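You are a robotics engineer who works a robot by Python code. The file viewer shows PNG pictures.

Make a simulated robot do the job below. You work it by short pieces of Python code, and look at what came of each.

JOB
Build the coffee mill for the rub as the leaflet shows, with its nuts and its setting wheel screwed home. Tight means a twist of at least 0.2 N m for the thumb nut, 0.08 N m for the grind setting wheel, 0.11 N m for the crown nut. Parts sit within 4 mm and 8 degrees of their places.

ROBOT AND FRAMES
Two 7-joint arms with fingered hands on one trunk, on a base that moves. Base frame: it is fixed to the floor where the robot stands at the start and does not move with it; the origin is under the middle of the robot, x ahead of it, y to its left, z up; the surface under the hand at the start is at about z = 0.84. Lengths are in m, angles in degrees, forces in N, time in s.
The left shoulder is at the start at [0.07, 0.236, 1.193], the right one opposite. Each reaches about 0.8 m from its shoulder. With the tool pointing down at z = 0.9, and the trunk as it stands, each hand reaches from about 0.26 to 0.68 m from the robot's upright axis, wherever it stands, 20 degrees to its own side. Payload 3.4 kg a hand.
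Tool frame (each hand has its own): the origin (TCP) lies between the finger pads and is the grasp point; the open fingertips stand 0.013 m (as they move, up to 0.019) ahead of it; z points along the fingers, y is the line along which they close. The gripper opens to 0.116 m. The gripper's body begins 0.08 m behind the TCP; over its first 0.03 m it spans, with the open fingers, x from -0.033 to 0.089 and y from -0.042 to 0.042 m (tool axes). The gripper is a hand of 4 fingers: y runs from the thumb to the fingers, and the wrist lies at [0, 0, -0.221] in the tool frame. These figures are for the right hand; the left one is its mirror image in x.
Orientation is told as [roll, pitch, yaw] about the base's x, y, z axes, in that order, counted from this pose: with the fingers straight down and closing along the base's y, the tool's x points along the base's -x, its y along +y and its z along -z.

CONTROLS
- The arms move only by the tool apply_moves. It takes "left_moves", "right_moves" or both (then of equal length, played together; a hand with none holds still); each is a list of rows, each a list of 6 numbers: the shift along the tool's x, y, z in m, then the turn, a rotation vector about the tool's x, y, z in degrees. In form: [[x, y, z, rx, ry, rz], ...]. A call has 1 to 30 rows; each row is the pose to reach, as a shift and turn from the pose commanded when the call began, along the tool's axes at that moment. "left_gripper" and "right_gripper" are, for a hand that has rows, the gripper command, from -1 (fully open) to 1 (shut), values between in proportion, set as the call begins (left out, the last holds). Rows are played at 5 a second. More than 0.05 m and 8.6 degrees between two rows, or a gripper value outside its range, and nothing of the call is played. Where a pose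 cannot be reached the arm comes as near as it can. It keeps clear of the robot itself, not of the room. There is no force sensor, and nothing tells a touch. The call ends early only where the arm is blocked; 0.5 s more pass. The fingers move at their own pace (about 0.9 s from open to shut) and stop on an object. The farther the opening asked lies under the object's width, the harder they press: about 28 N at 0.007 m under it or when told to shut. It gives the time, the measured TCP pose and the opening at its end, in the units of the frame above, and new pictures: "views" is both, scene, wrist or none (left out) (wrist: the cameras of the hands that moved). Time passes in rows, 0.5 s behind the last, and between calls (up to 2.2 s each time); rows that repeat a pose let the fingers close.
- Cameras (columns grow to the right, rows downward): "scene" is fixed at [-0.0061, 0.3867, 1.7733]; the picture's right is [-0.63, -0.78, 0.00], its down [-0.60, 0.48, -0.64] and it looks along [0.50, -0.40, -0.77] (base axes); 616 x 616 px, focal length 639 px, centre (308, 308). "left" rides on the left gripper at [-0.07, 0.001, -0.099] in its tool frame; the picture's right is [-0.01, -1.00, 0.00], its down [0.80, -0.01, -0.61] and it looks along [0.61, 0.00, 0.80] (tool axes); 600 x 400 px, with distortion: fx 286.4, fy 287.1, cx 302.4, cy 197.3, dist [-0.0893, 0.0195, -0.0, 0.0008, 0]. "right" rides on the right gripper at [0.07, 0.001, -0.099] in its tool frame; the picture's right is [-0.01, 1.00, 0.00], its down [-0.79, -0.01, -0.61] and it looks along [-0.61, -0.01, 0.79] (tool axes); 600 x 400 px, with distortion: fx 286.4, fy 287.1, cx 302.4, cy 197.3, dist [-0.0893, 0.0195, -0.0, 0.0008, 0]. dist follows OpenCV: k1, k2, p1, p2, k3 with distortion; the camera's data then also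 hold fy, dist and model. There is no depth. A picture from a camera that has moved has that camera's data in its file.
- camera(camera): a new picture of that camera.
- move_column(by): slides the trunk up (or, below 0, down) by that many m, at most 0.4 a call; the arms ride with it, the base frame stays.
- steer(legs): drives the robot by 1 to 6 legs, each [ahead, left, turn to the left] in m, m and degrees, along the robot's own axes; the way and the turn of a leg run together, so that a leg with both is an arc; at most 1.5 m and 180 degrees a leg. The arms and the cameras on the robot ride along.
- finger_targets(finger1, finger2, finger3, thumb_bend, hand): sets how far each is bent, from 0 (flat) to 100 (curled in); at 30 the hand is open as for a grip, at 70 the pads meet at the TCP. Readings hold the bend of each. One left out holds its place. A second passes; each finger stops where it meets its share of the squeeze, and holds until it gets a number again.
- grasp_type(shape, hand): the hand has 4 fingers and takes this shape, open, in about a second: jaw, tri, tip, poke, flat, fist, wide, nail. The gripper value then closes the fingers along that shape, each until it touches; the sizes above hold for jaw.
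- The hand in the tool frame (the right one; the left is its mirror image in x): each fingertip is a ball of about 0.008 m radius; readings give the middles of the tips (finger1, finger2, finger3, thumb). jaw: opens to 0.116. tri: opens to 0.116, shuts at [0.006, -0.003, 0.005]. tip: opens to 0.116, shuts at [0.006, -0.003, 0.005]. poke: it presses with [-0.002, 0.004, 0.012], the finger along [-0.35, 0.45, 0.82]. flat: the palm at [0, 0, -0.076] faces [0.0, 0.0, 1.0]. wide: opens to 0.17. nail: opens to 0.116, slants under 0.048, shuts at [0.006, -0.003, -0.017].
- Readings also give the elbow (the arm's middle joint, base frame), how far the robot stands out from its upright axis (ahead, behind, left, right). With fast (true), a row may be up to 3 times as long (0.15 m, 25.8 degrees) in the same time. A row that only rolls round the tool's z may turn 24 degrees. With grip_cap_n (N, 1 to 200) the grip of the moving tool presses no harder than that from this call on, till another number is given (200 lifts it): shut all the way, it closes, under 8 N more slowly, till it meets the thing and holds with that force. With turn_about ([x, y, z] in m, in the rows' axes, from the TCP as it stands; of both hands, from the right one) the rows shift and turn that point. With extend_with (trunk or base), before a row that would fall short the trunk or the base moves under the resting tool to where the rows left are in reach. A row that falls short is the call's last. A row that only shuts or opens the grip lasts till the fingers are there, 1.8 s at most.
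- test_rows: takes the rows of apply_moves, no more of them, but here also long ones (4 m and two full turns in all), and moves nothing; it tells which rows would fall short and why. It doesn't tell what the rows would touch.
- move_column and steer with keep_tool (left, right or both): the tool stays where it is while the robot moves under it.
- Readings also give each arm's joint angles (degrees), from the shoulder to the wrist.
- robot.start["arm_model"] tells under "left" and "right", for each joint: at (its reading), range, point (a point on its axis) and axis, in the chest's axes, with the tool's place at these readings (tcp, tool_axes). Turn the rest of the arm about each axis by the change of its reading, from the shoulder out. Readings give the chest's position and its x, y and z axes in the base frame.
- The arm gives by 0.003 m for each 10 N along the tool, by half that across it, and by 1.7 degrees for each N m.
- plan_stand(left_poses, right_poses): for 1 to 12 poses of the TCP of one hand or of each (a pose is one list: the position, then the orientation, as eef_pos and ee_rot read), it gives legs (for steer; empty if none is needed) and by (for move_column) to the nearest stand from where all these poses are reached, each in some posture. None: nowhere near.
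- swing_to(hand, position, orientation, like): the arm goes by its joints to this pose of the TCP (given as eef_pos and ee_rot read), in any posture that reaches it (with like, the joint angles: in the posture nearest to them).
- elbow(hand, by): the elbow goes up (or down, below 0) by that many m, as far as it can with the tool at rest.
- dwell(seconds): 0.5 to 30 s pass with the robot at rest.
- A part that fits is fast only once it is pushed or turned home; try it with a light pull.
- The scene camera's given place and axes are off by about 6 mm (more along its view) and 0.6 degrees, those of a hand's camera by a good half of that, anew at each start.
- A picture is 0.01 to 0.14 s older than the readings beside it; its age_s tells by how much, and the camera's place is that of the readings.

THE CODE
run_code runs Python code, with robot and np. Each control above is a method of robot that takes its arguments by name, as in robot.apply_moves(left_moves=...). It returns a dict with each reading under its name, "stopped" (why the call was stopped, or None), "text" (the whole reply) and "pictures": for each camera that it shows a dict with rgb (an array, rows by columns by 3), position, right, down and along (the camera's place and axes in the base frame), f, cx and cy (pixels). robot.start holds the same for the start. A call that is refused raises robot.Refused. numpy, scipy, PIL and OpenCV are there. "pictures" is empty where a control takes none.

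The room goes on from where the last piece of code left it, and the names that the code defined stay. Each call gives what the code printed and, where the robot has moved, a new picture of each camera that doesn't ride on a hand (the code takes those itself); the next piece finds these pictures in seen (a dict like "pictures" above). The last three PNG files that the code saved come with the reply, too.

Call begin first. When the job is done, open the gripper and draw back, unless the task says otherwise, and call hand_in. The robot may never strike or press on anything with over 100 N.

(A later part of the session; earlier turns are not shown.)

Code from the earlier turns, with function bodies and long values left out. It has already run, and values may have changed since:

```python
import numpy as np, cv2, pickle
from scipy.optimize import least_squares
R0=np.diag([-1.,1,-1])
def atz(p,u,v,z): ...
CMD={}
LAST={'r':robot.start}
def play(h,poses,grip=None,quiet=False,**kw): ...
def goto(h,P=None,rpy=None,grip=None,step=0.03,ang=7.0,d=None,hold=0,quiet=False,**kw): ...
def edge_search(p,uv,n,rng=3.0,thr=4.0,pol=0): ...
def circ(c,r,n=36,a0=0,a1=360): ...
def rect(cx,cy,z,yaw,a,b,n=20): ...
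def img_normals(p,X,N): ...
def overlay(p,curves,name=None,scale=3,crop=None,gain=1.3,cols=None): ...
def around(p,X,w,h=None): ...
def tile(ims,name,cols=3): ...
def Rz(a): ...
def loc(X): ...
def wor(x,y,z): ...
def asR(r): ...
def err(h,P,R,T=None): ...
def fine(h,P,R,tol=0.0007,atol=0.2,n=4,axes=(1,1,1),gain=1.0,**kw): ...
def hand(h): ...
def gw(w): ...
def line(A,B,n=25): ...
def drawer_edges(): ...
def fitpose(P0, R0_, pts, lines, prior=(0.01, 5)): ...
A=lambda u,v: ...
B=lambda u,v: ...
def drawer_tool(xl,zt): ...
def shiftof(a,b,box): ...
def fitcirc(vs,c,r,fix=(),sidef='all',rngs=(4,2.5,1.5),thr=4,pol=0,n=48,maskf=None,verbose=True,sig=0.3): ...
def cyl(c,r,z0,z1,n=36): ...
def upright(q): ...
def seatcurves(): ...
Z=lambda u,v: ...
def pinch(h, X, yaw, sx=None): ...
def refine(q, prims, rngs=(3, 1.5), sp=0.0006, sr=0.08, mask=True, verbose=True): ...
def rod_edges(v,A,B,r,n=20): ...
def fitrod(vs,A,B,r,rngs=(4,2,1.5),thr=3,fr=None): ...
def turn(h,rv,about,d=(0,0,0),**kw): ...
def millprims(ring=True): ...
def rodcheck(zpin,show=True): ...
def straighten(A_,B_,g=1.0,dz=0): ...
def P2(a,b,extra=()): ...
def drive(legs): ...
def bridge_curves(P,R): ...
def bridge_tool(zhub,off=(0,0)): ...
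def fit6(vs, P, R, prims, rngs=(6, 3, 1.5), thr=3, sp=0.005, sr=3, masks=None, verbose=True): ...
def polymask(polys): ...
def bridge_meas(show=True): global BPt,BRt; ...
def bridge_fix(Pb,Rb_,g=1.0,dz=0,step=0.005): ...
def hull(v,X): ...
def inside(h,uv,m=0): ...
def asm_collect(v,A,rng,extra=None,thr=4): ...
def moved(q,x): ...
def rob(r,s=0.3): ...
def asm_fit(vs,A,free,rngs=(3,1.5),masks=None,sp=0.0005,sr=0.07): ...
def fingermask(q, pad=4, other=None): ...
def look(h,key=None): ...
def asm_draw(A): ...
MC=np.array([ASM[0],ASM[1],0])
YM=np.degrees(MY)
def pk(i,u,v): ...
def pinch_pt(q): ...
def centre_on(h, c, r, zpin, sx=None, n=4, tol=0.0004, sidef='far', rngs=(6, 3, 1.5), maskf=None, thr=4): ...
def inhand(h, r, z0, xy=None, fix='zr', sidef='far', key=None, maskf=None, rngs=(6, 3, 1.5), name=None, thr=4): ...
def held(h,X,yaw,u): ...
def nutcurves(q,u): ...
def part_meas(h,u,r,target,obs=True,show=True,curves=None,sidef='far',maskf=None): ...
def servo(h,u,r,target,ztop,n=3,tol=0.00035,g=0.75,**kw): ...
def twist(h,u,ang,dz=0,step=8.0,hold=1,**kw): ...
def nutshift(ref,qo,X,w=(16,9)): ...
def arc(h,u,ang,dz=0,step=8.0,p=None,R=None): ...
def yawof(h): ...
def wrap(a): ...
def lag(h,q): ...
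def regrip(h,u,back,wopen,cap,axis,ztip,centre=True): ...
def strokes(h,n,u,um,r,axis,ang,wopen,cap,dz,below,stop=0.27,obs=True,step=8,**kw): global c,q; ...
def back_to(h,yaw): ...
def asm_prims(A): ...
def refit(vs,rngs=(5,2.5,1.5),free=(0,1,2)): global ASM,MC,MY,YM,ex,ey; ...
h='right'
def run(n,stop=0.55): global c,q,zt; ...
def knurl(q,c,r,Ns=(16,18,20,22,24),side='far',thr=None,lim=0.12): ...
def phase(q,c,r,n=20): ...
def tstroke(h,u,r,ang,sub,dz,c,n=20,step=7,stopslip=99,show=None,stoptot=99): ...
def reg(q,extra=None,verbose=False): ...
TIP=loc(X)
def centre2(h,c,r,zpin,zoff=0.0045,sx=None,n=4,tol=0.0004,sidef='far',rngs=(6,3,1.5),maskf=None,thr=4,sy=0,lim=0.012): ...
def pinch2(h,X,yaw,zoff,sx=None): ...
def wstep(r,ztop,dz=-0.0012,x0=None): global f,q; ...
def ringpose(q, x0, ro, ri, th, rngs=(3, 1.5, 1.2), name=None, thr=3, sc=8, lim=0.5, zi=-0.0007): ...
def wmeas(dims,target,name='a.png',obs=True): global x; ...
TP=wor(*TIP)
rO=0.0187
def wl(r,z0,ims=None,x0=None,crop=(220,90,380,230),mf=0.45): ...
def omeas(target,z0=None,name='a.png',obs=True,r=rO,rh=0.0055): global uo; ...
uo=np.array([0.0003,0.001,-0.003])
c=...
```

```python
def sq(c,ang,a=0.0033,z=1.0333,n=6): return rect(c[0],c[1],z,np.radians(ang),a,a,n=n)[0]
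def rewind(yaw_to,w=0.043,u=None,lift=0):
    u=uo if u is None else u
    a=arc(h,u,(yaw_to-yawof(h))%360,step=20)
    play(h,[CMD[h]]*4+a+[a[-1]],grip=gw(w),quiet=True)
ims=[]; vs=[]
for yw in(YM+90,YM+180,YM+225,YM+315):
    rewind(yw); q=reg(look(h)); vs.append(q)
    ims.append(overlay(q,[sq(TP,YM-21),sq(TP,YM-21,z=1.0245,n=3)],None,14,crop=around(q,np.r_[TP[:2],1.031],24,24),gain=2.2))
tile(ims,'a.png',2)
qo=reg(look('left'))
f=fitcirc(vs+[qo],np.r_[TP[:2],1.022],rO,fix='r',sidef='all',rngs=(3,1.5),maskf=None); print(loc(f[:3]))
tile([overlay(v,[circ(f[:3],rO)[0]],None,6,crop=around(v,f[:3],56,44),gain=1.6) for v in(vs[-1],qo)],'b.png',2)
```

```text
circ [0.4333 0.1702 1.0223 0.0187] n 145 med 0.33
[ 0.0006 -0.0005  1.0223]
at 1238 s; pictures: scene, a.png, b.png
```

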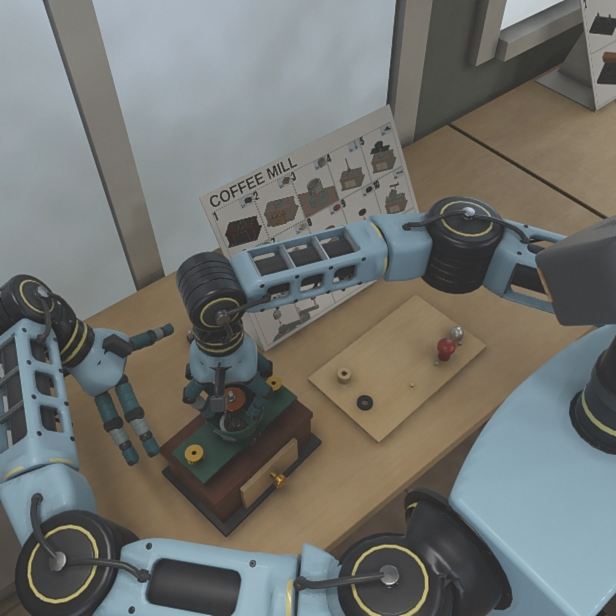

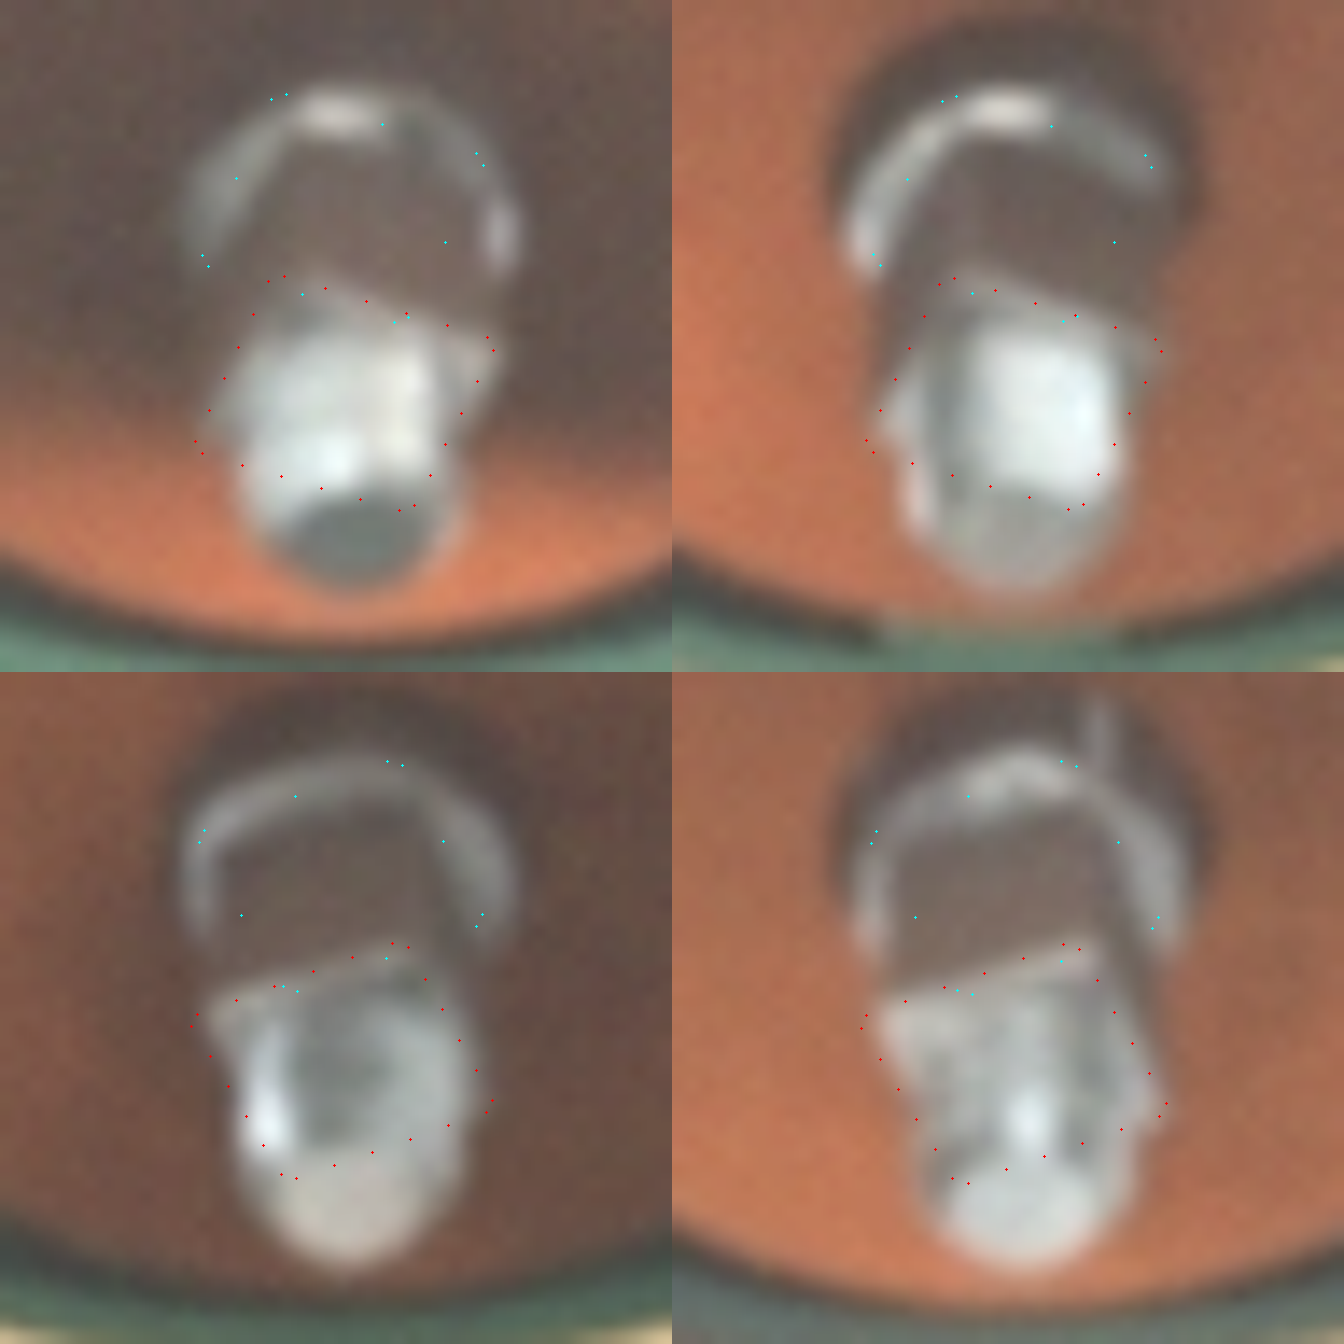

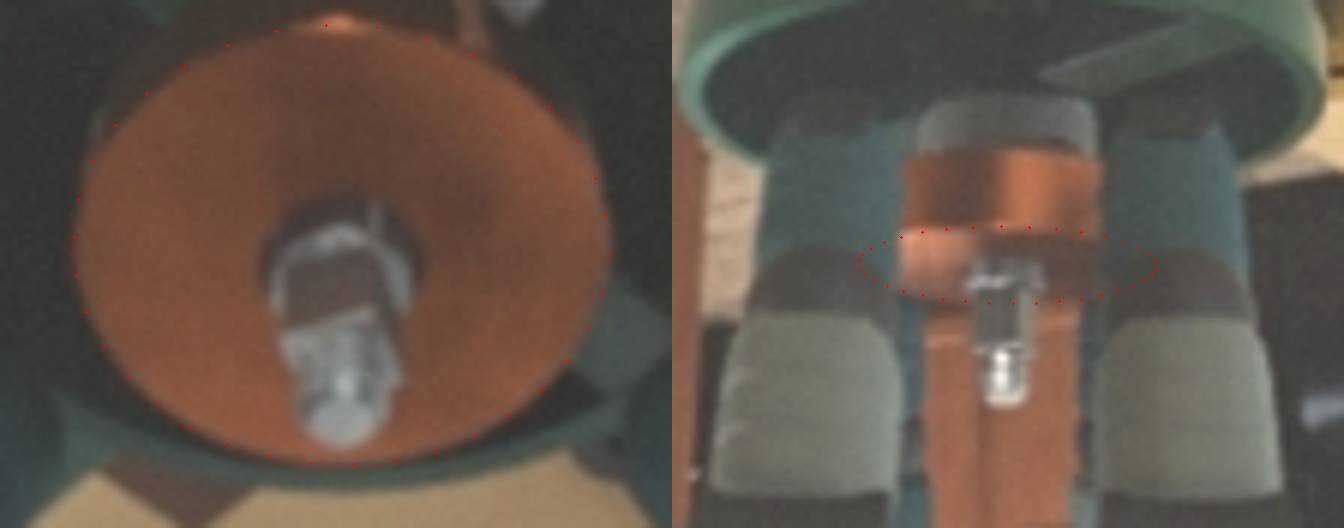

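```python
def ogrip(ztip,cap=8,axis=None):
    axis=TP if axis is None else axis
    for i in range(3):
        q=reg(look(h,'rgp')); tp,tR=q['T']; e=np.r_[axis[:2],ztip]-(tp+tR@R0@np.array([uo[0],uo[1],-0.0045]))
        if (np.abs(e[:2]).max()<0.0006 and abs(e[2])<0.001) or i==2: break
        goto(h,d=e*0.7,hold=1,quiet=True)
    print('   regrip err',np.round(e*1000,1))
    goto(h,grip=1,hold=12,quiet=True,grip_cap_n=cap); hand(h)
SQ=-21.
def ostroke(n,sub,dz,step=15,stop=0.5,name='a.png'):
    ims=[]
    for k in range(n+1):
        if k: twist(h,uo,-sub,dz=dz*sub/360,step=step,hold=0)
        q=reg(look(h,'os')); l=lag(h,q); tp=q['T'][0]
        print('  yaw %.1f tool z %.4f press %.1f lag'%(wrap(yawof(h)-YM),tp[2],(tp[2]-CMD[h][0][2])*1000),np.round(l,2),'xy',np.round((loc(tp+q['T'][1]@R0@uo)-TIP)[:2]*1000,1))
        ims.append(overlay(q,[sq(TP,YM+SQ)],None,8,crop=around(q,np.r_[TP[:2],1.031],22,24),gain=2.2))
        if l[2]>stop or LAST.get('bad'): break
    tile(ims,name,4)
uo=np.array([0.0003,0.0005,0.0])
ogrip(1.0178)
goto(h,d=[0,0,-0.0015],quiet=True)
ostroke(7,45,-0.0013)
```

```text
regrip err [-0.1 -0.1 -0.8]
  right w 0.0206 bend [65.0, 66.0, 64.0, 62.0] tips mm [[18.3, 16.3, 4.5], [-18.7, 13.9, 3.9], [-18.4, -17.0, 4.5], [18.7, -17.7, 4.4]]
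  yaw -45.0 tool z 1.0220 press 2.5 lag [-0.18 -0.1   0.02] xy [-0.2  0.6]
  yaw -90.0 tool z 1.0214 press 2.0 lag [-0.24 -0.07  0.19] xy [-0.1  0.4]
  yaw -135.0 tool z 1.0218 press 2.5 lag [-0.25 -0.17 -0.09] xy [0. 0.]
  yaw 180.0 tool z 1.0214 press 2.4 lag [-0.28  0.09 -0.14] xy [-0.1  0.1]
  yaw 135.0 tool z 1.0214 press 2.5 lag [-0.25 -0.02 -0.08] xy [-0.3  0.5]
  yaw 90.0 tool z 1.0206 press 1.9 lag [-0.   -0.07 -0.13] xy [-0.5  1. ]
  yaw 45.0 tool z 1.0201 press 1.5 lag [-0.2  -0.11 -0.02] xy [-0.1  0.6]
  yaw -0.0 tool z 1.0206 press 2.2 lag [ 0.16  0.02 -0.07] xy [-0.8  0.3]
at 1251 s; pictures: scene, a.png
```

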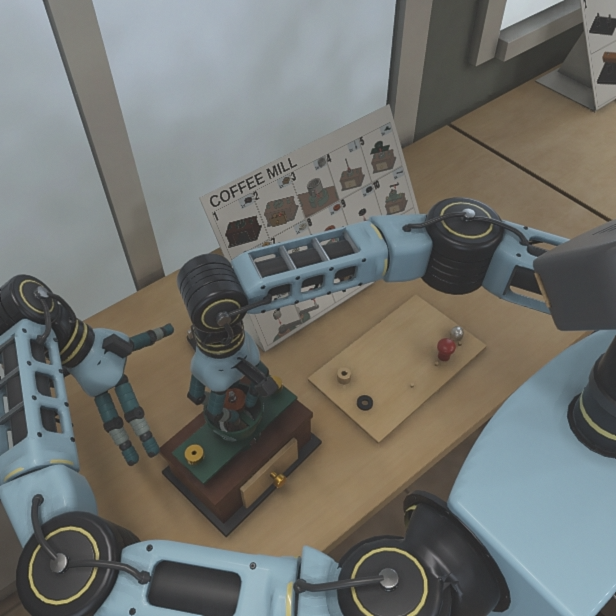

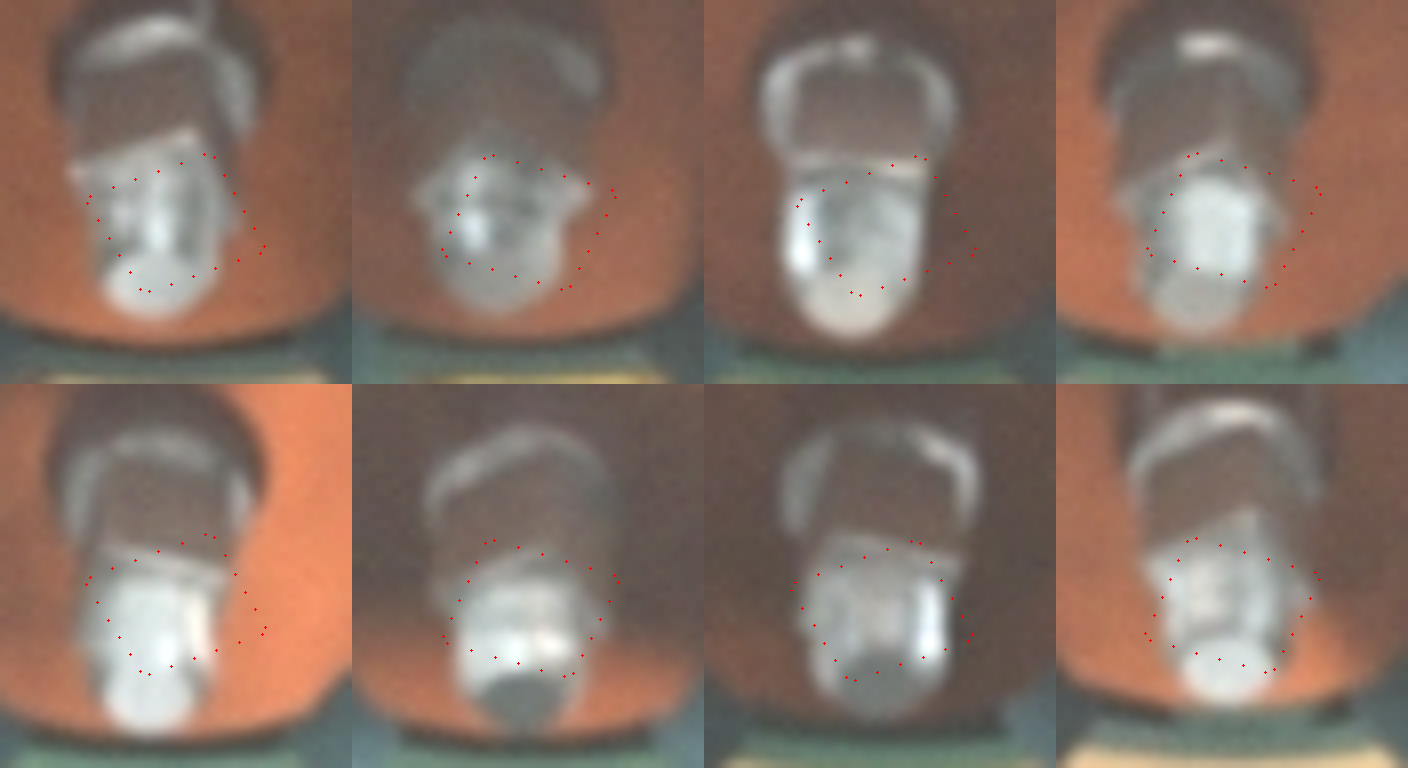

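```python
SQ=-62.
rewind(YM+315)
goto(h,d=[0,0,0.0005],quiet=True)
q=reg(look(h)); qo=reg(look('left'))
f=fitcirc([q,qo],np.r_[TP[:2],1.021],rO,fix='r',sidef='all',rngs=(3,1.5)); print(loc(f[:3]))
ogrip(f[2]-0.0045)
goto(h,d=[0,0,-0.0035],step=0.002,quiet=True)
ostroke(7,45,-0.0014)
```

```text
circ [0.4335 0.1701 1.0209 0.0187] n 64 med 0.3
[ 0.0007 -0.0006  1.0209]
   regrip err [-0.4 -0.3 -0.4]
  right w 0.0177 bend [65.0, 65.0, 65.0, 64.0] tips mm [[18.4, 15.1, 4.6], [-19.1, 16.1, 3.4], [-19.5, -15.3, 4.0], [19.2, -14.5, 4.1]]
  yaw -45.0 tool z 1.0199 press 3.9 lag [ 0.14 -0.12  0.02] xy [-0.1 -0.3]
  yaw -90.0 tool z 1.0192 press 3.5 lag [-0.05 -0.1   0.34] xy [0.3 0.2]
  yaw -135.0 tool z 1.0193 press 3.7 lag [-0.2   0.1   0.29] xy [0.2 0.3]
  yaw 180.0 tool z 1.0190 press 3.6 lag [-0.13 -0.06  0.17] xy [-0.7  1. ]
  yaw 135.0 tool z 1.0190 press 3.8 lag [-0.28  0.07  0.31] xy [-0.3 -0.1]
  yaw 90.0 tool z 1.0183 press 3.3 lag [-0.1   0.06  0.35] xy [0.1 0.4]
  yaw 45.0 tool z 1.0177 press 2.9 lag [ 0.18 -0.2   0.4 ] xy [-0.6 -0.4]
  yaw -0.0 tool z 1.0182 press 3.6 lag [ 0.   -0.18  0.28] xy [-1.  -0.1]
at 1270 s; pictures: scene, a.png
```

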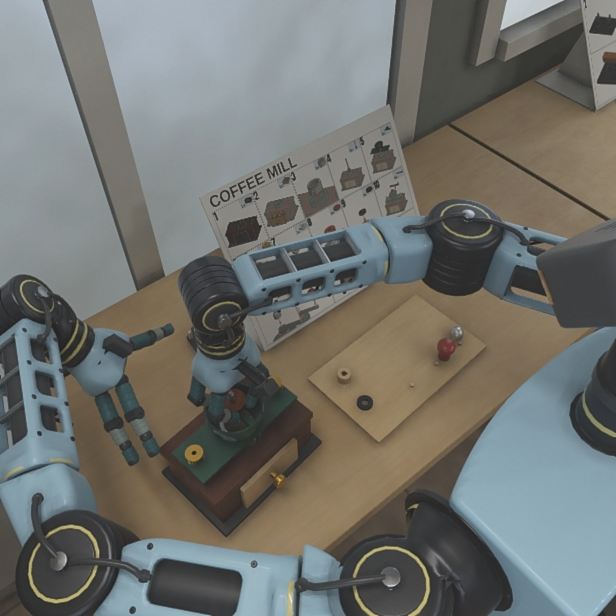

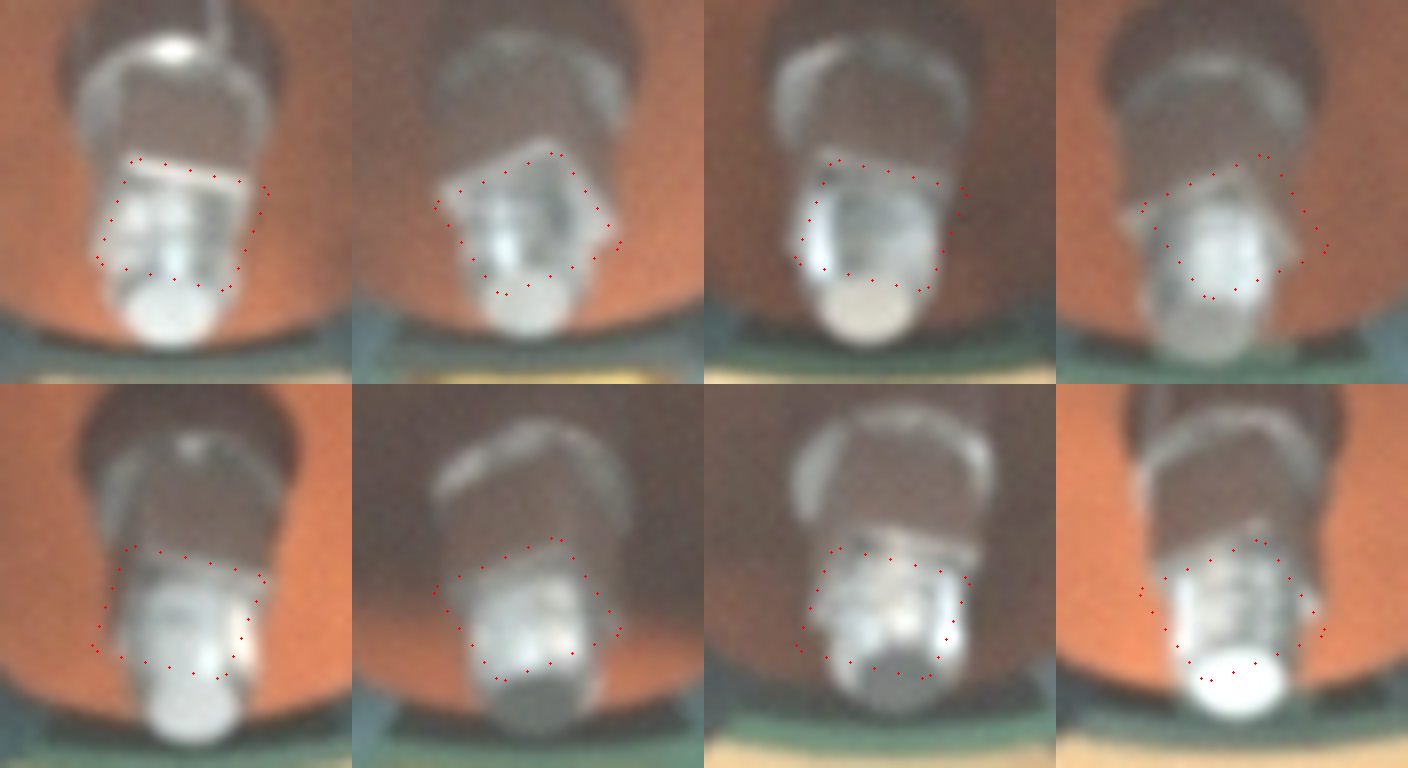

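```python
goto(h,d=[0,0,0.002],quiet=True)
rewind(YM+315)
q=reg(look(h)); qo=reg(look('left'))
f=fitcirc([q,qo],np.r_[TP[:2],1.0196],rO,fix='r',sidef='all',rngs=(3,1.5)); print(loc(f[:3])); ZO=f[2]
tile([overlay(v,[circ(f[:3],rO)[0]],None,6,crop=around(v,f[:3],56,44),gain=1.6) for v in(q,qo)],'b.png',2)
ogrip(ZO-0.0045)
goto(h,d=[0,0,0.0005],quiet=True)
SQ=-90.
ostroke(3,9,0,step=9)
```

```text
circ [0.4335 0.1701 1.0194 0.0187] n 66 med 0.2
[ 0.0007 -0.0007  1.0194]
   regrip err [ 0.3 -0.3  0.4]
  right w 0.0179 bend [65.0, 66.0, 64.0, 63.0] tips mm [[19.3, 15.4, 4.4], [-18.8, 15.4, 3.1], [-19.2, -16.3, 5.2], [19.1, -14.7, 2.8]]
  yaw -45.0 tool z 1.0190 press 0.5 lag [-0.2   0.17 -0.1 ] xy [-0.3  0.1]
  yaw -54.0 tool z 1.0186 press 0.1 lag [-0.12  0.1   0.01] xy [0.  0.2]
  yaw -63.0 tool z 1.0188 press 0.3 lag [0.02 0.03 0.15] xy [0.5 0.2]
  yaw -72.0 tool z 1.0187 press 0.1 lag [-0.02  0.14  0.05] xy [1.  0.4]
at 1283 s; pictures: scene, b.png, a.png
```

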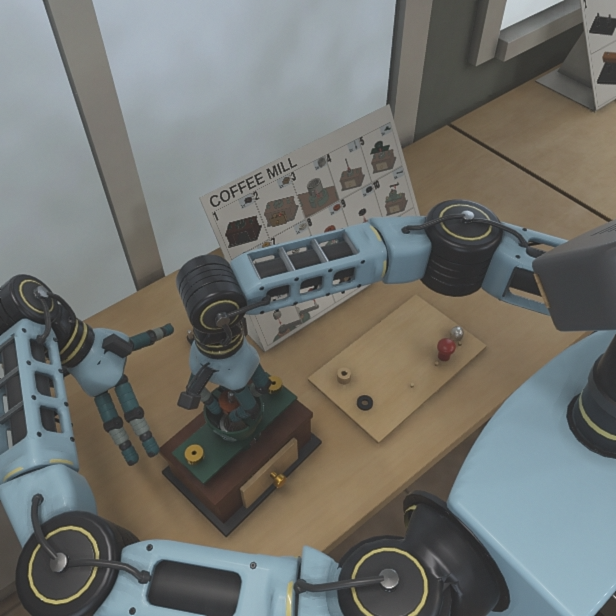

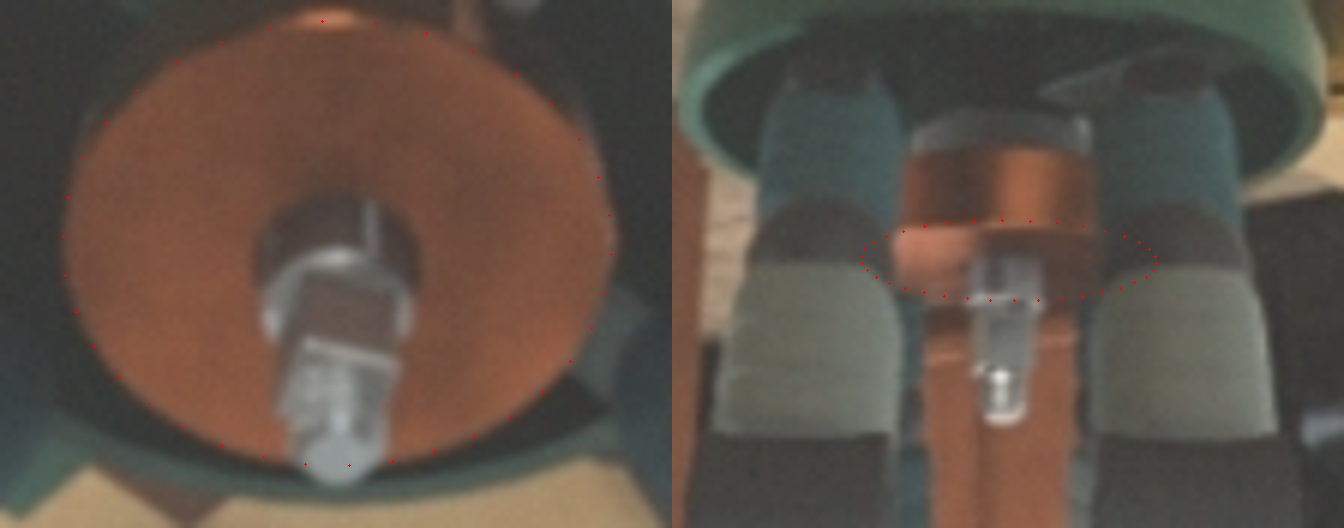

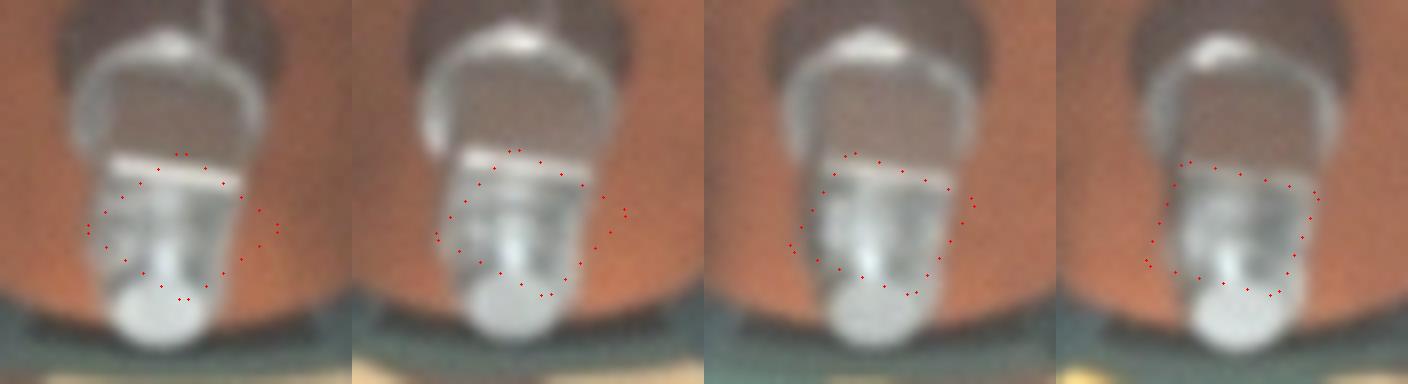

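```python
def sqang(q,guess,name=None,ctr=None):
    # angle (deg, against the mill's axes) of the square from its near top edge; guess near the truth
    ctr=TP if ctr is None else ctr; d=q['position'][:2]-ctr[:2]; az=np.degrees(np.arctan2(d[1],d[0])); a=YM+guess; a=a+90*np.round((az-a)/90)
    n=np.array([np.cos(np.radians(a)),np.sin(np.radians(a)),0]); c0=np.r_[ctr[:2],1.0333]+0.0031*n
    for rng in(4,2,1.5):
        t=np.array([-n[1],n[0],0]); X=c0+np.linspace(-0.002,0.002,15)[:,None]*t; uv,nn=img_normals(q,X,np.tile(n,(15,1)))
        e,ok,b=edge_search(q,uv,nn,rng,2,pol=-1); W=np.array([atz(q,*p,1.0333) for p in e[ok]])
        s=(W-c0)@t; o=(W-c0)@n; k=least_squares(lambda k:k[0]*s+k[1]-o,[0,0],loss='cauchy',f_scale=6e-5,x_scale=[0.1,1e-3]).x
        a-=np.degrees(np.arctan(k[0])); c0=c0+k[1]*n; n=np.array([np.cos(np.radians(a)),np.sin(np.radians(a)),0])
    ang=guess+((a-YM-guess+45)%90-45)
    if name: overlay(q,[W,sq(c0-0.0031*n,YM+ang,0.0031)],name,14,crop=around(q,np.r_[ctr[:2],1.031],24,24),gain=2.2)
    return ang,int(ok.sum())
print([sqang(reg(look(h)),-86,'a.png') for k in range(3)])
```

```text
[(np.float64(-79.91137563752204), 15), (np.float64(-81.86051888105555), 15), (np.float64(-81.65070535013979), 15)]
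at 1283 s; pictures: a.png
```

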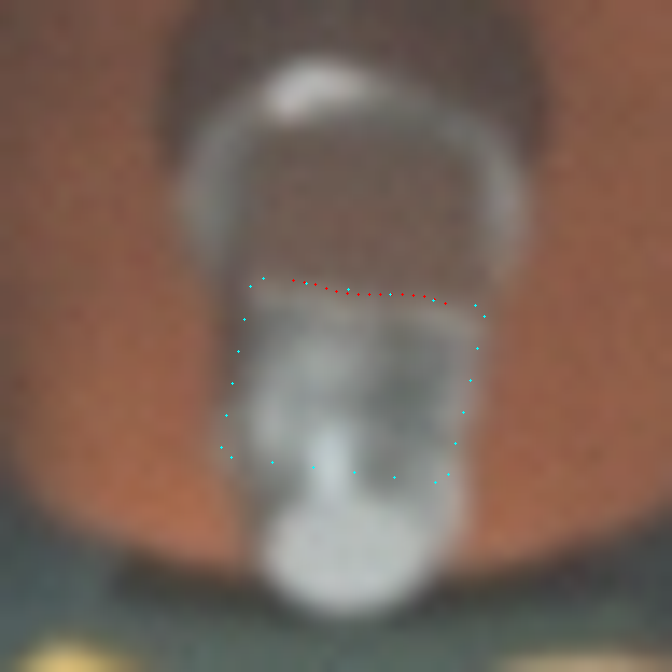

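```python
twist(h,uo,-5.5,hold=0)
goto(h,d=[0,0,-0.0038],step=0.002,quiet=True)
twist(h,uo,-12.5,hold=0)
q=reg(look(h)); print([sqang(reg(look(h)),-90,'b.png') for k in range(3)])
ostroke(6,45,-0.0014,stop=0.6)
```

```text
[(np.float64(-90.35353657002196), 15), (np.float64(-90.20081100944276), 15), (np.float64(-90.52177667625466), 15)]
  yaw -90.0 tool z 1.0177 press 3.0 lag [-0.11  0.17  0.28] xy [ 0.3 -0.2]
  yaw -135.0 tool z 1.0177 press 3.2 lag [ 0.28 -0.07 -0.  ] xy [ 0.4 -0.5]
  yaw 180.0 tool z 1.0176 press 3.3 lag [-0.08 -0.04 -0.29] xy [ 0.  -0.2]
  yaw 135.0 tool z 1.0175 press 3.3 lag [-0.13  0.1  -0.05] xy [0.1 0. ]
  yaw 90.0 tool z 1.0176 press 3.6 lag [-0.21 -0.03  0.13] xy [-0.6  0.3]
  yaw 45.0 tool z 1.0161 press 2.3 lag [ 0.01  0.   -0.  ] xy [ 0.2 -0.5]
  yaw -0.0 tool z 1.0172 press 3.5 lag [-0.17  0.09  0.04] xy [-0.9  0.2]
at 1292 s; pictures: scene, b.png, a.png
```

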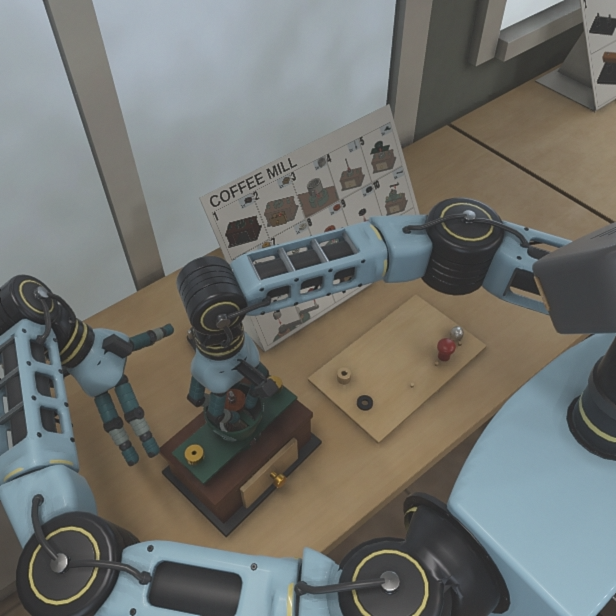

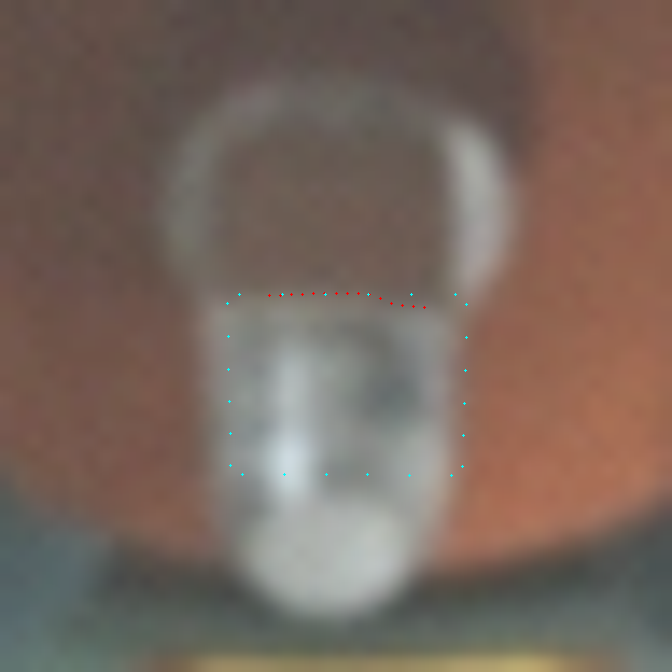

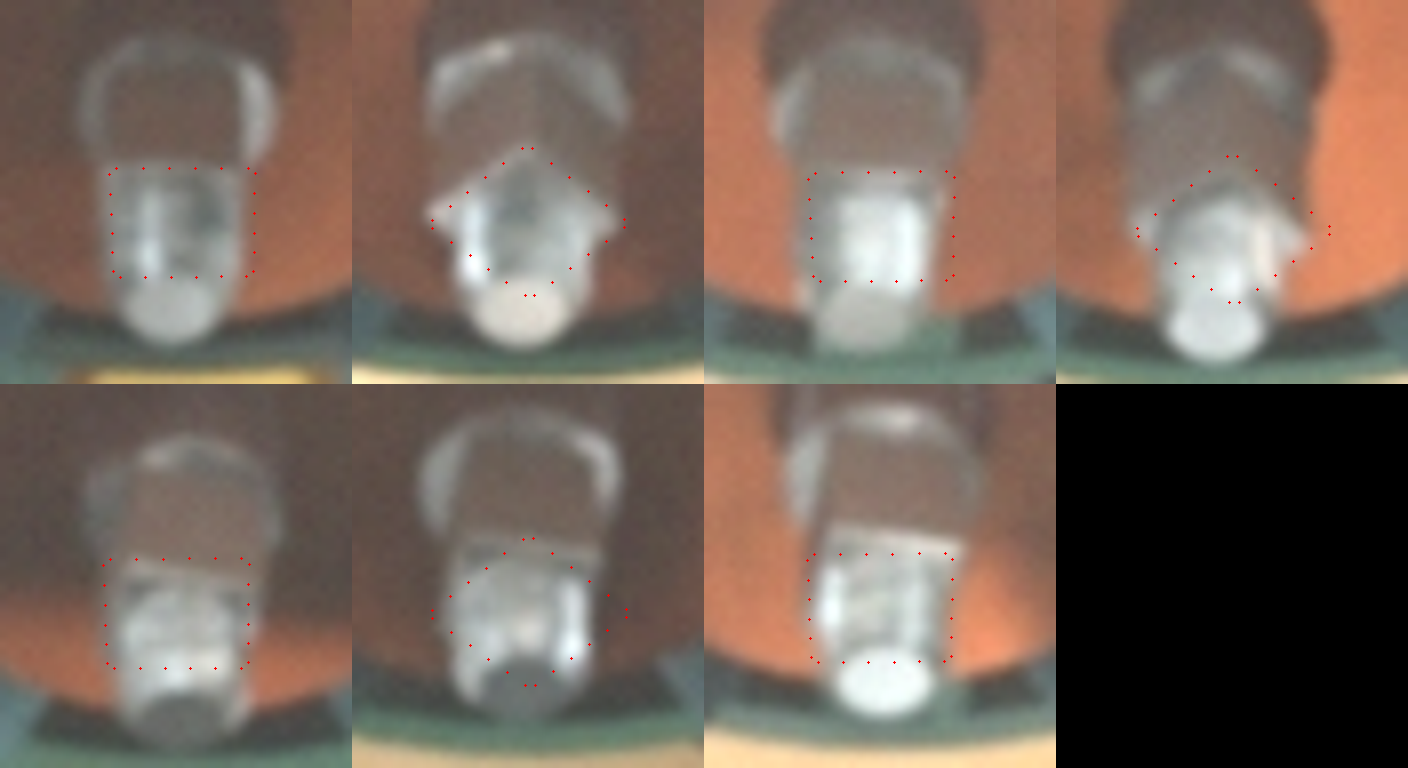

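```python
goto(h,d=[0,0,0.002],quiet=True)
rewind(YM+283,w=0.036)
q=reg(look(h)); qo=reg(look('left'))
f=fitcirc([q,qo],np.r_[TP[:2],1.0183],rO,fix='r',sidef='all',rngs=(3,1.5)); print(loc(f[:3])); ZO=f[2]
tile([overlay(v,[circ(f[:3],rO)[0]],None,6,crop=around(v,f[:3],56,44),gain=1.6) for v in(q,qo)],'b.png',2)
print('square',sqang(q,-13))
ogrip(ZO-0.004,cap=1)
goto(h,hold=8,quiet=True); hand(h)
SQ=-13.
ostroke(3,12,0,step=6)
```

```text
circ [0.4332 0.1697 1.0186 0.0187] n 59 med 0.25
[ 0.0003 -0.001   1.0186]
square (np.float64(-14.782131336142072), 10)
   regrip err [-0.  -0.2  0.1]
  right w 0.0208 bend [64.0, 63.0, 62.0, 63.0] tips mm [[18.8, 16.8, 4.8], [-18.7, 19.1, 4.4], [-19.3, -19.0, 4.7], [18.5, -18.0, 4.8]]
  right w 0.0208 bend [64.0, 63.0, 62.0, 63.0] tips mm [[18.8, 16.8, 4.8], [-18.7, 19.1, 4.4], [-19.3, -19.0, 4.7], [18.5, -18.0, 4.8]]
  yaw -77.0 tool z 1.0191 press 1.2 lag [-0.26 -0.01  0.04] xy [0.1 0.4]
  yaw -89.0 tool z 1.0190 press 1.1 lag [-0.18 -0.04 -0.01] xy [-0.2  0.8]
  yaw -101.0 tool z 1.0189 press 1.0 lag [-0.04 -0.18  0.14] xy [-0.   0.2]
  yaw -113.0 tool z 1.0190 press 1.1 lag [-0.17 -0.05 -0.05] xy [0.  0.1]
at 1307 s; pictures: scene, b.png, a.png
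```

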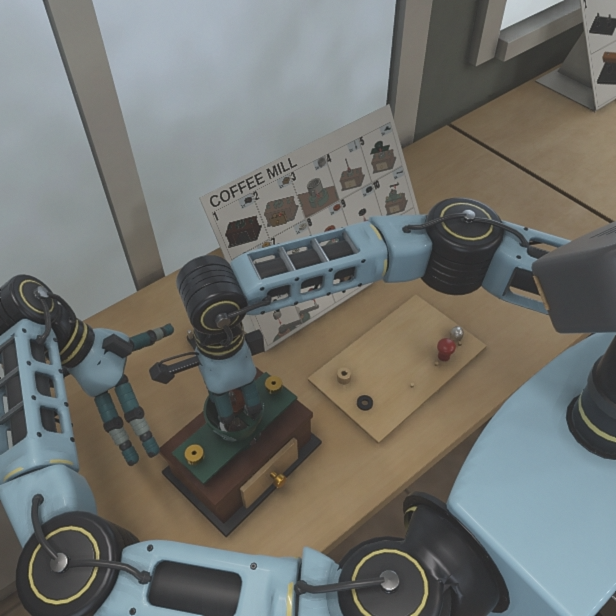

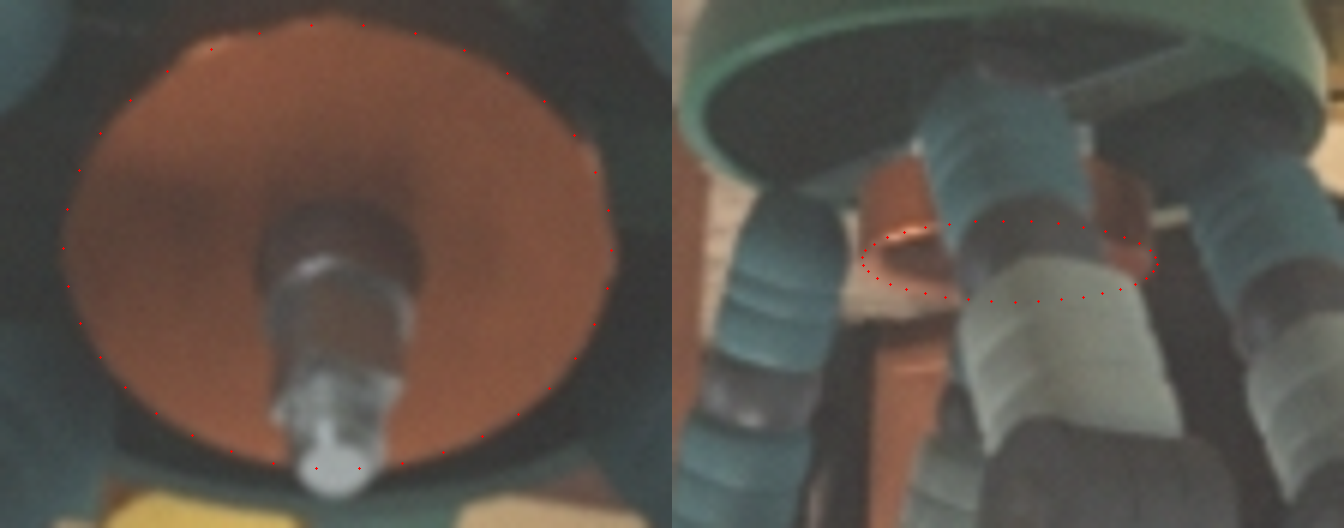

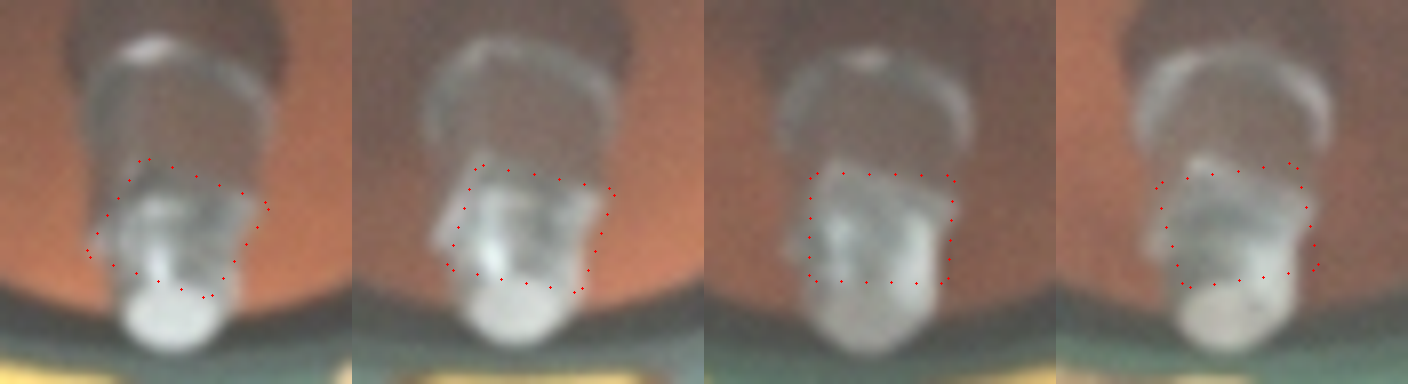

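```python
goto(h,grip=gw(0.04),hold=8,quiet=True,grip_cap_n=200)
goto(h,d=[0,0,0.045],step=0.015,quiet=True)
src='''
def finger_pts(t):
    t=np.array(t,float); s=np.sign(t[1]); b=np.array([t[0],s*0.027,-0.078]); dvec=t-b; L=np.linalg.norm(dvec[1:]); l1=0.0475; l2=0.046
    a=min(l1,(l1*l1-l2*l2+L*L)/(2*L)); hgt=np.sqrt(max(l1*l1-a*a,0)); e=dvec/np.linalg.norm(dvec); nrm=np.array([0,e[2],-e[1]]); nrm=nrm*np.sign(nrm[1]*s)
    k=b+a*e+hgt*nrm
    return np.vstack([np.linspace(t,k,10),np.linspace(k,b,8)[1:]]),np.r_[np.linspace(0.0083,0.0105,9),0.012,[0.012]*7]
def hand_pts(h,tips):
    P=[];r=[];lab=[]
    for j,t in enumerate(tips):
        a,b=finger_pts(t); P.append(a); r.append(b); lab+=['f%d'%j]*len(b)
    g=np.array([[x,y,z] for x in(-0.021,0,0.021) for y in(-0.03,-0.01,0.01,0.03) for z in(-0.088,-0.105,-0.12)]); P.append(g); r.append([0.013]*len(g)); lab+=['palm']*len(g)
    P.append([[0,0,z] for z in(-0.14,-0.165,-0.19,-0.221)]); r.append([0.038,0.04,0.045,0.055]); lab+=['wrist']*4
    s=1 if h=='right' else -1
    g=np.array([[s*x,y,z] for x,z in((0.073,-0.103),(0.078,-0.112)) for y in(-0.012,0.012)]+[[s*0.05,0,-0.125]]); P.append(g); r.append([0.017]*4+[0.01]); lab+=['cam']*5
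    return np.vstack(P),np.concatenate(r),np.array(lab)
def tiltR(az,tilt,camout,h):
    # the wrist leans toward azimuth az (deg, base frame) by tilt; closing direction level
    a=np.radians(az); t=np.radians(tilt); o=np.array([np.cos(a),np.sin(a),0]); z=-(o*np.sin(t)+np.array([0,0,1.])*np.cos(t)); up=-o*np.cos(t)+np.array([0,0,1.])*np.sin(t)
    s=1 if h=='right' else -1; x=up*s*(-1 if camout else 1)
    return np.stack([x,np.cross(z,x),z],1),np.sign(x@up)
def stance(h,X,az,tilt,camout,upper,w,wo):
    R,su=tiltR(az,tilt,camout,h); sx=0.019*su*(1 if upper else -1)
    tips=[[sx,w,0.0045],[sx,-w,0.0045],[-sx,wo,0.0045],[-sx,-wo,0.0045]]
    return np.array(X)-R@np.array([sx,0,0.0045]),R,tips,sx
def wpts(h,P,R,tips):
    a,r,l=hand_pts(h,tips); return a@R.T+P,r,l
def gap(A,B):
    D=np.linalg.norm(A[0][:,None]-B[0][None],axis=2)-A[1][:,None]-B[1][None]; i,j=np.unravel_index(D.argmin(),D.shape); return D[i,j],A[2][i],B[2][j]
def mill_pts():
    P=[];r=[];l=[]
    for z,rr in((1.0,0.040),(0.994,0.040),(0.985,0.037),(0.975,0.034),(0.965,0.031)):
        P.append(circ([MC[0],MC[1],z],rr,90)[0]); r+=[0.002]*90; l+=['hopper']*90
    P.append(line(wor(-0.04,0,0.9975),wor(0.04,0,0.9975),30)); r+=[0.004]*30; l+=['spoke']*30
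    for s in(-1,1): P.append([wor(0,0.078*s,0.962)]); r+=[0.017]; l+=['nut']
    g=np.array([wor(x,y,0.9186) for x in np.linspace(-0.053,0.057,8) for y in np.linspace(-0.09,0.09,12)]); P.append(g); r+=[0.012]*len(g); l+=['body']*len(g)
    return np.vstack(P),np.array(r),np.array(l)
'''
open('lib11.py','w').write(src); exec(src)
MP=mill_pts(); XA=np.r_[TP[:2],1.0305]; XB=np.r_[TP[:2],1.0138]
res=[]
for tA in(0,20,35,50,65,80):
  for upA in(1,0):
    for woA in(0.005,0.066):
      for coA in(0,1):
        A=wpts('left',*stance('left',XA,YM+90,tA,coA,upA,0.0075,woA)[:3]); gA=gap(A,MP)
        if gA[0]<0.002: continue
        for tB in(0,20,35,50,65,80):
          for upB in(1,0):
            for woB in(0.005,0.066):
              for coB in(0,1):
                g=[];gB=[]
                for ph in(-20,0,20):
                    B=wpts('right',*stance('right',XB,YM-90+ph,tB,coB,upB,0.0243,woB)[:3]); g.append(gap(A,B)); gB.append(gap(B,MP))
                    if g[-1][0]<0 or gB[-1][0]<0: break
                res.append((min(min(g)[0],min(gB)[0]+0.002,gA[0]+0.002),(tA,upA,woA,coA),(tB,upB,woB,coB),min(g),min(gB),gA))
res.sort(key=lambda r:-r[0])
fm=lambda g:'%.1f %s-%s'%(g[0]*1000,g[1],g[2])
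for r in res[:14]: print(r[1],r[2],fm(r[3]),'|',fm(r[4]),'|',fm(r[5]))
print('all shut:')
for r in [r for r in res if r[1][2]<0.01 and r[2][2]<0.01][:6]: print(r[1],r[2],fm(r[3]),'|',fm(r[4]),'|',fm(r[5]))
print('A shut:')
for r in [r for r in res if r[1][2]<0.01][:10]: print(r[1],r[2],fm(r[3]),'|',fm(r[4]),'|',fm(r[5]))
```

```text
(0, 1, 0.005, 0) (50, 1, 0.066, 1) 7.1 f0-f1 | 4.0 f0-spoke | 20.3 f2-hopper
(0, 1, 0.005, 0) (65, 1, 0.066, 1) 7.1 f0-f1 | 4.0 f0-spoke | 20.3 f2-hopper
(0, 1, 0.005, 0) (80, 0, 0.066, 1) 7.1 f0-f1 | 4.0 f0-spoke | 20.3 f2-hopper
(0, 1, 0.005, 1) (50, 1, 0.066, 0) 7.1 f1-f0 | 4.0 f1-spoke | 20.3 f3-hopper
(0, 1, 0.005, 1) (50, 1, 0.066, 1) 7.1 f1-f1 | 4.0 f0-spoke | 20.3 f3-hopper
(0, 1, 0.005, 1) (65, 1, 0.066, 0) 7.1 f1-f0 | 4.0 f1-spoke | 20.3 f3-hopper
(0, 1, 0.005, 1) (65, 1, 0.066, 1) 7.1 f1-f1 | 4.0 f0-spoke | 20.3 f3-hopper
(0, 1, 0.005, 1) (80, 0, 0.066, 0) 7.1 f1-f0 | 4.0 f1-spoke | 20.3 f3-hopper
(0, 1, 0.005, 1) (80, 0, 0.066, 1) 7.1 f1-f1 | 4.0 f0-spoke | 20.3 f3-hopper
(0, 1, 0.066, 0) (50, 1, 0.066, 1) 7.1 f0-f1 | 4.0 f0-spoke | 20.7 f1-spoke
(0, 1, 0.066, 0) (65, 1, 0.066, 1) 7.1 f0-f1 | 4.0 f0-spoke | 20.7 f1-spoke
(0, 1, 0.066, 1) (50, 1, 0.066, 0) 7.1 f1-f0 | 4.0 f1-spoke | 20.7 f0-spoke
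(0, 1, 0.066, 1) (50, 1, 0.066, 1) 7.1 f1-f1 | 4.0 f0-spoke | 20.7 f0-spoke
(0, 1, 0.066, 1) (65, 1, 0.066, 0) 7.1 f1-f0 | 4.0 f1-spoke | 20.7 f0-spoke
all shut:
(80, 0, 0.005, 0) (80, 0, 0.005, 0) -1.4 f3-f3 | 5.1 f1-spoke | 20.7 f1-spoke
(80, 0, 0.005, 0) (80, 0, 0.005, 1) -1.4 f3-f2 | 5.1 f0-spoke | 20.7 f1-spoke
(80, 0, 0.005, 1) (80, 0, 0.005, 0) -1.4 f2-f3 | 5.1 f1-spoke | 17.4 cam-nut
(80, 0, 0.005, 1) (80, 0, 0.005, 1) -1.4 f2-f2 | 5.1 f0-spoke | 17.4 cam-nut
(65, 0, 0.005, 0) (80, 0, 0.005, 0) -4.0 f2-f2 | 5.1 f1-spoke | 20.7 f1-spoke
(65, 0, 0.005, 0) (80, 0, 0.005, 1) -4.0 f2-f3 | 5.1 f0-spoke | 20.7 f1-spoke
A shut:
(0, 1, 0.005, 0) (50, 1, 0.066, 1) 7.1 f0-f1 | 4.0 f0-spoke | 20.3 f2-hopper
(0, 1, 0.005, 0) (65, 1, 0.066, 1) 7.1 f0-f1 | 4.0 f0-spoke | 20.3 f2-hopper
(0, 1, 0.005, 0) (80, 0, 0.066, 1) 7.1 f0-f1 | 4.0 f0-spoke | 20.3 f2-hopper
(0, 1, 0.005, 1) (50, 1, 0.066, 0) 7.1 f1-f0 | 4.0 f1-spoke | 20.3 f3-hopper
(0, 1, 0.005, 1) (50, 1, 0.066, 1) 7.1 f1-f1 | 4.0 f0-spoke | 20.3 f3-hopper
(0, 1, 0.005, 1) (65, 1, 0.066, 0) 7.1 f1-f0 | 4.0 f1-spoke | 20.3 f3-hopper
(0, 1, 0.005, 1) (65, 1, 0.066, 1) 7.1 f1-f1 | 4.0 f0-spoke | 20.3 f3-hopper
(0, 1, 0.005, 1) (80, 0, 0.066, 0) 7.1 f1-f0 | 4.0 f1-spoke | 20.3 f3-hopper
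(0, 1, 0.005, 1) (80, 0, 0.066, 1) 7.1 f1-f1 | 4.0 f0-spoke | 20.3 f3-hopper
(20, 1, 0.005, 0) (50, 1, 0.066, 1) 6.9 f1-f0 | 4.0 f0-spoke | 7.7 f2-hopper
at 1311 s; pictures: scene
```

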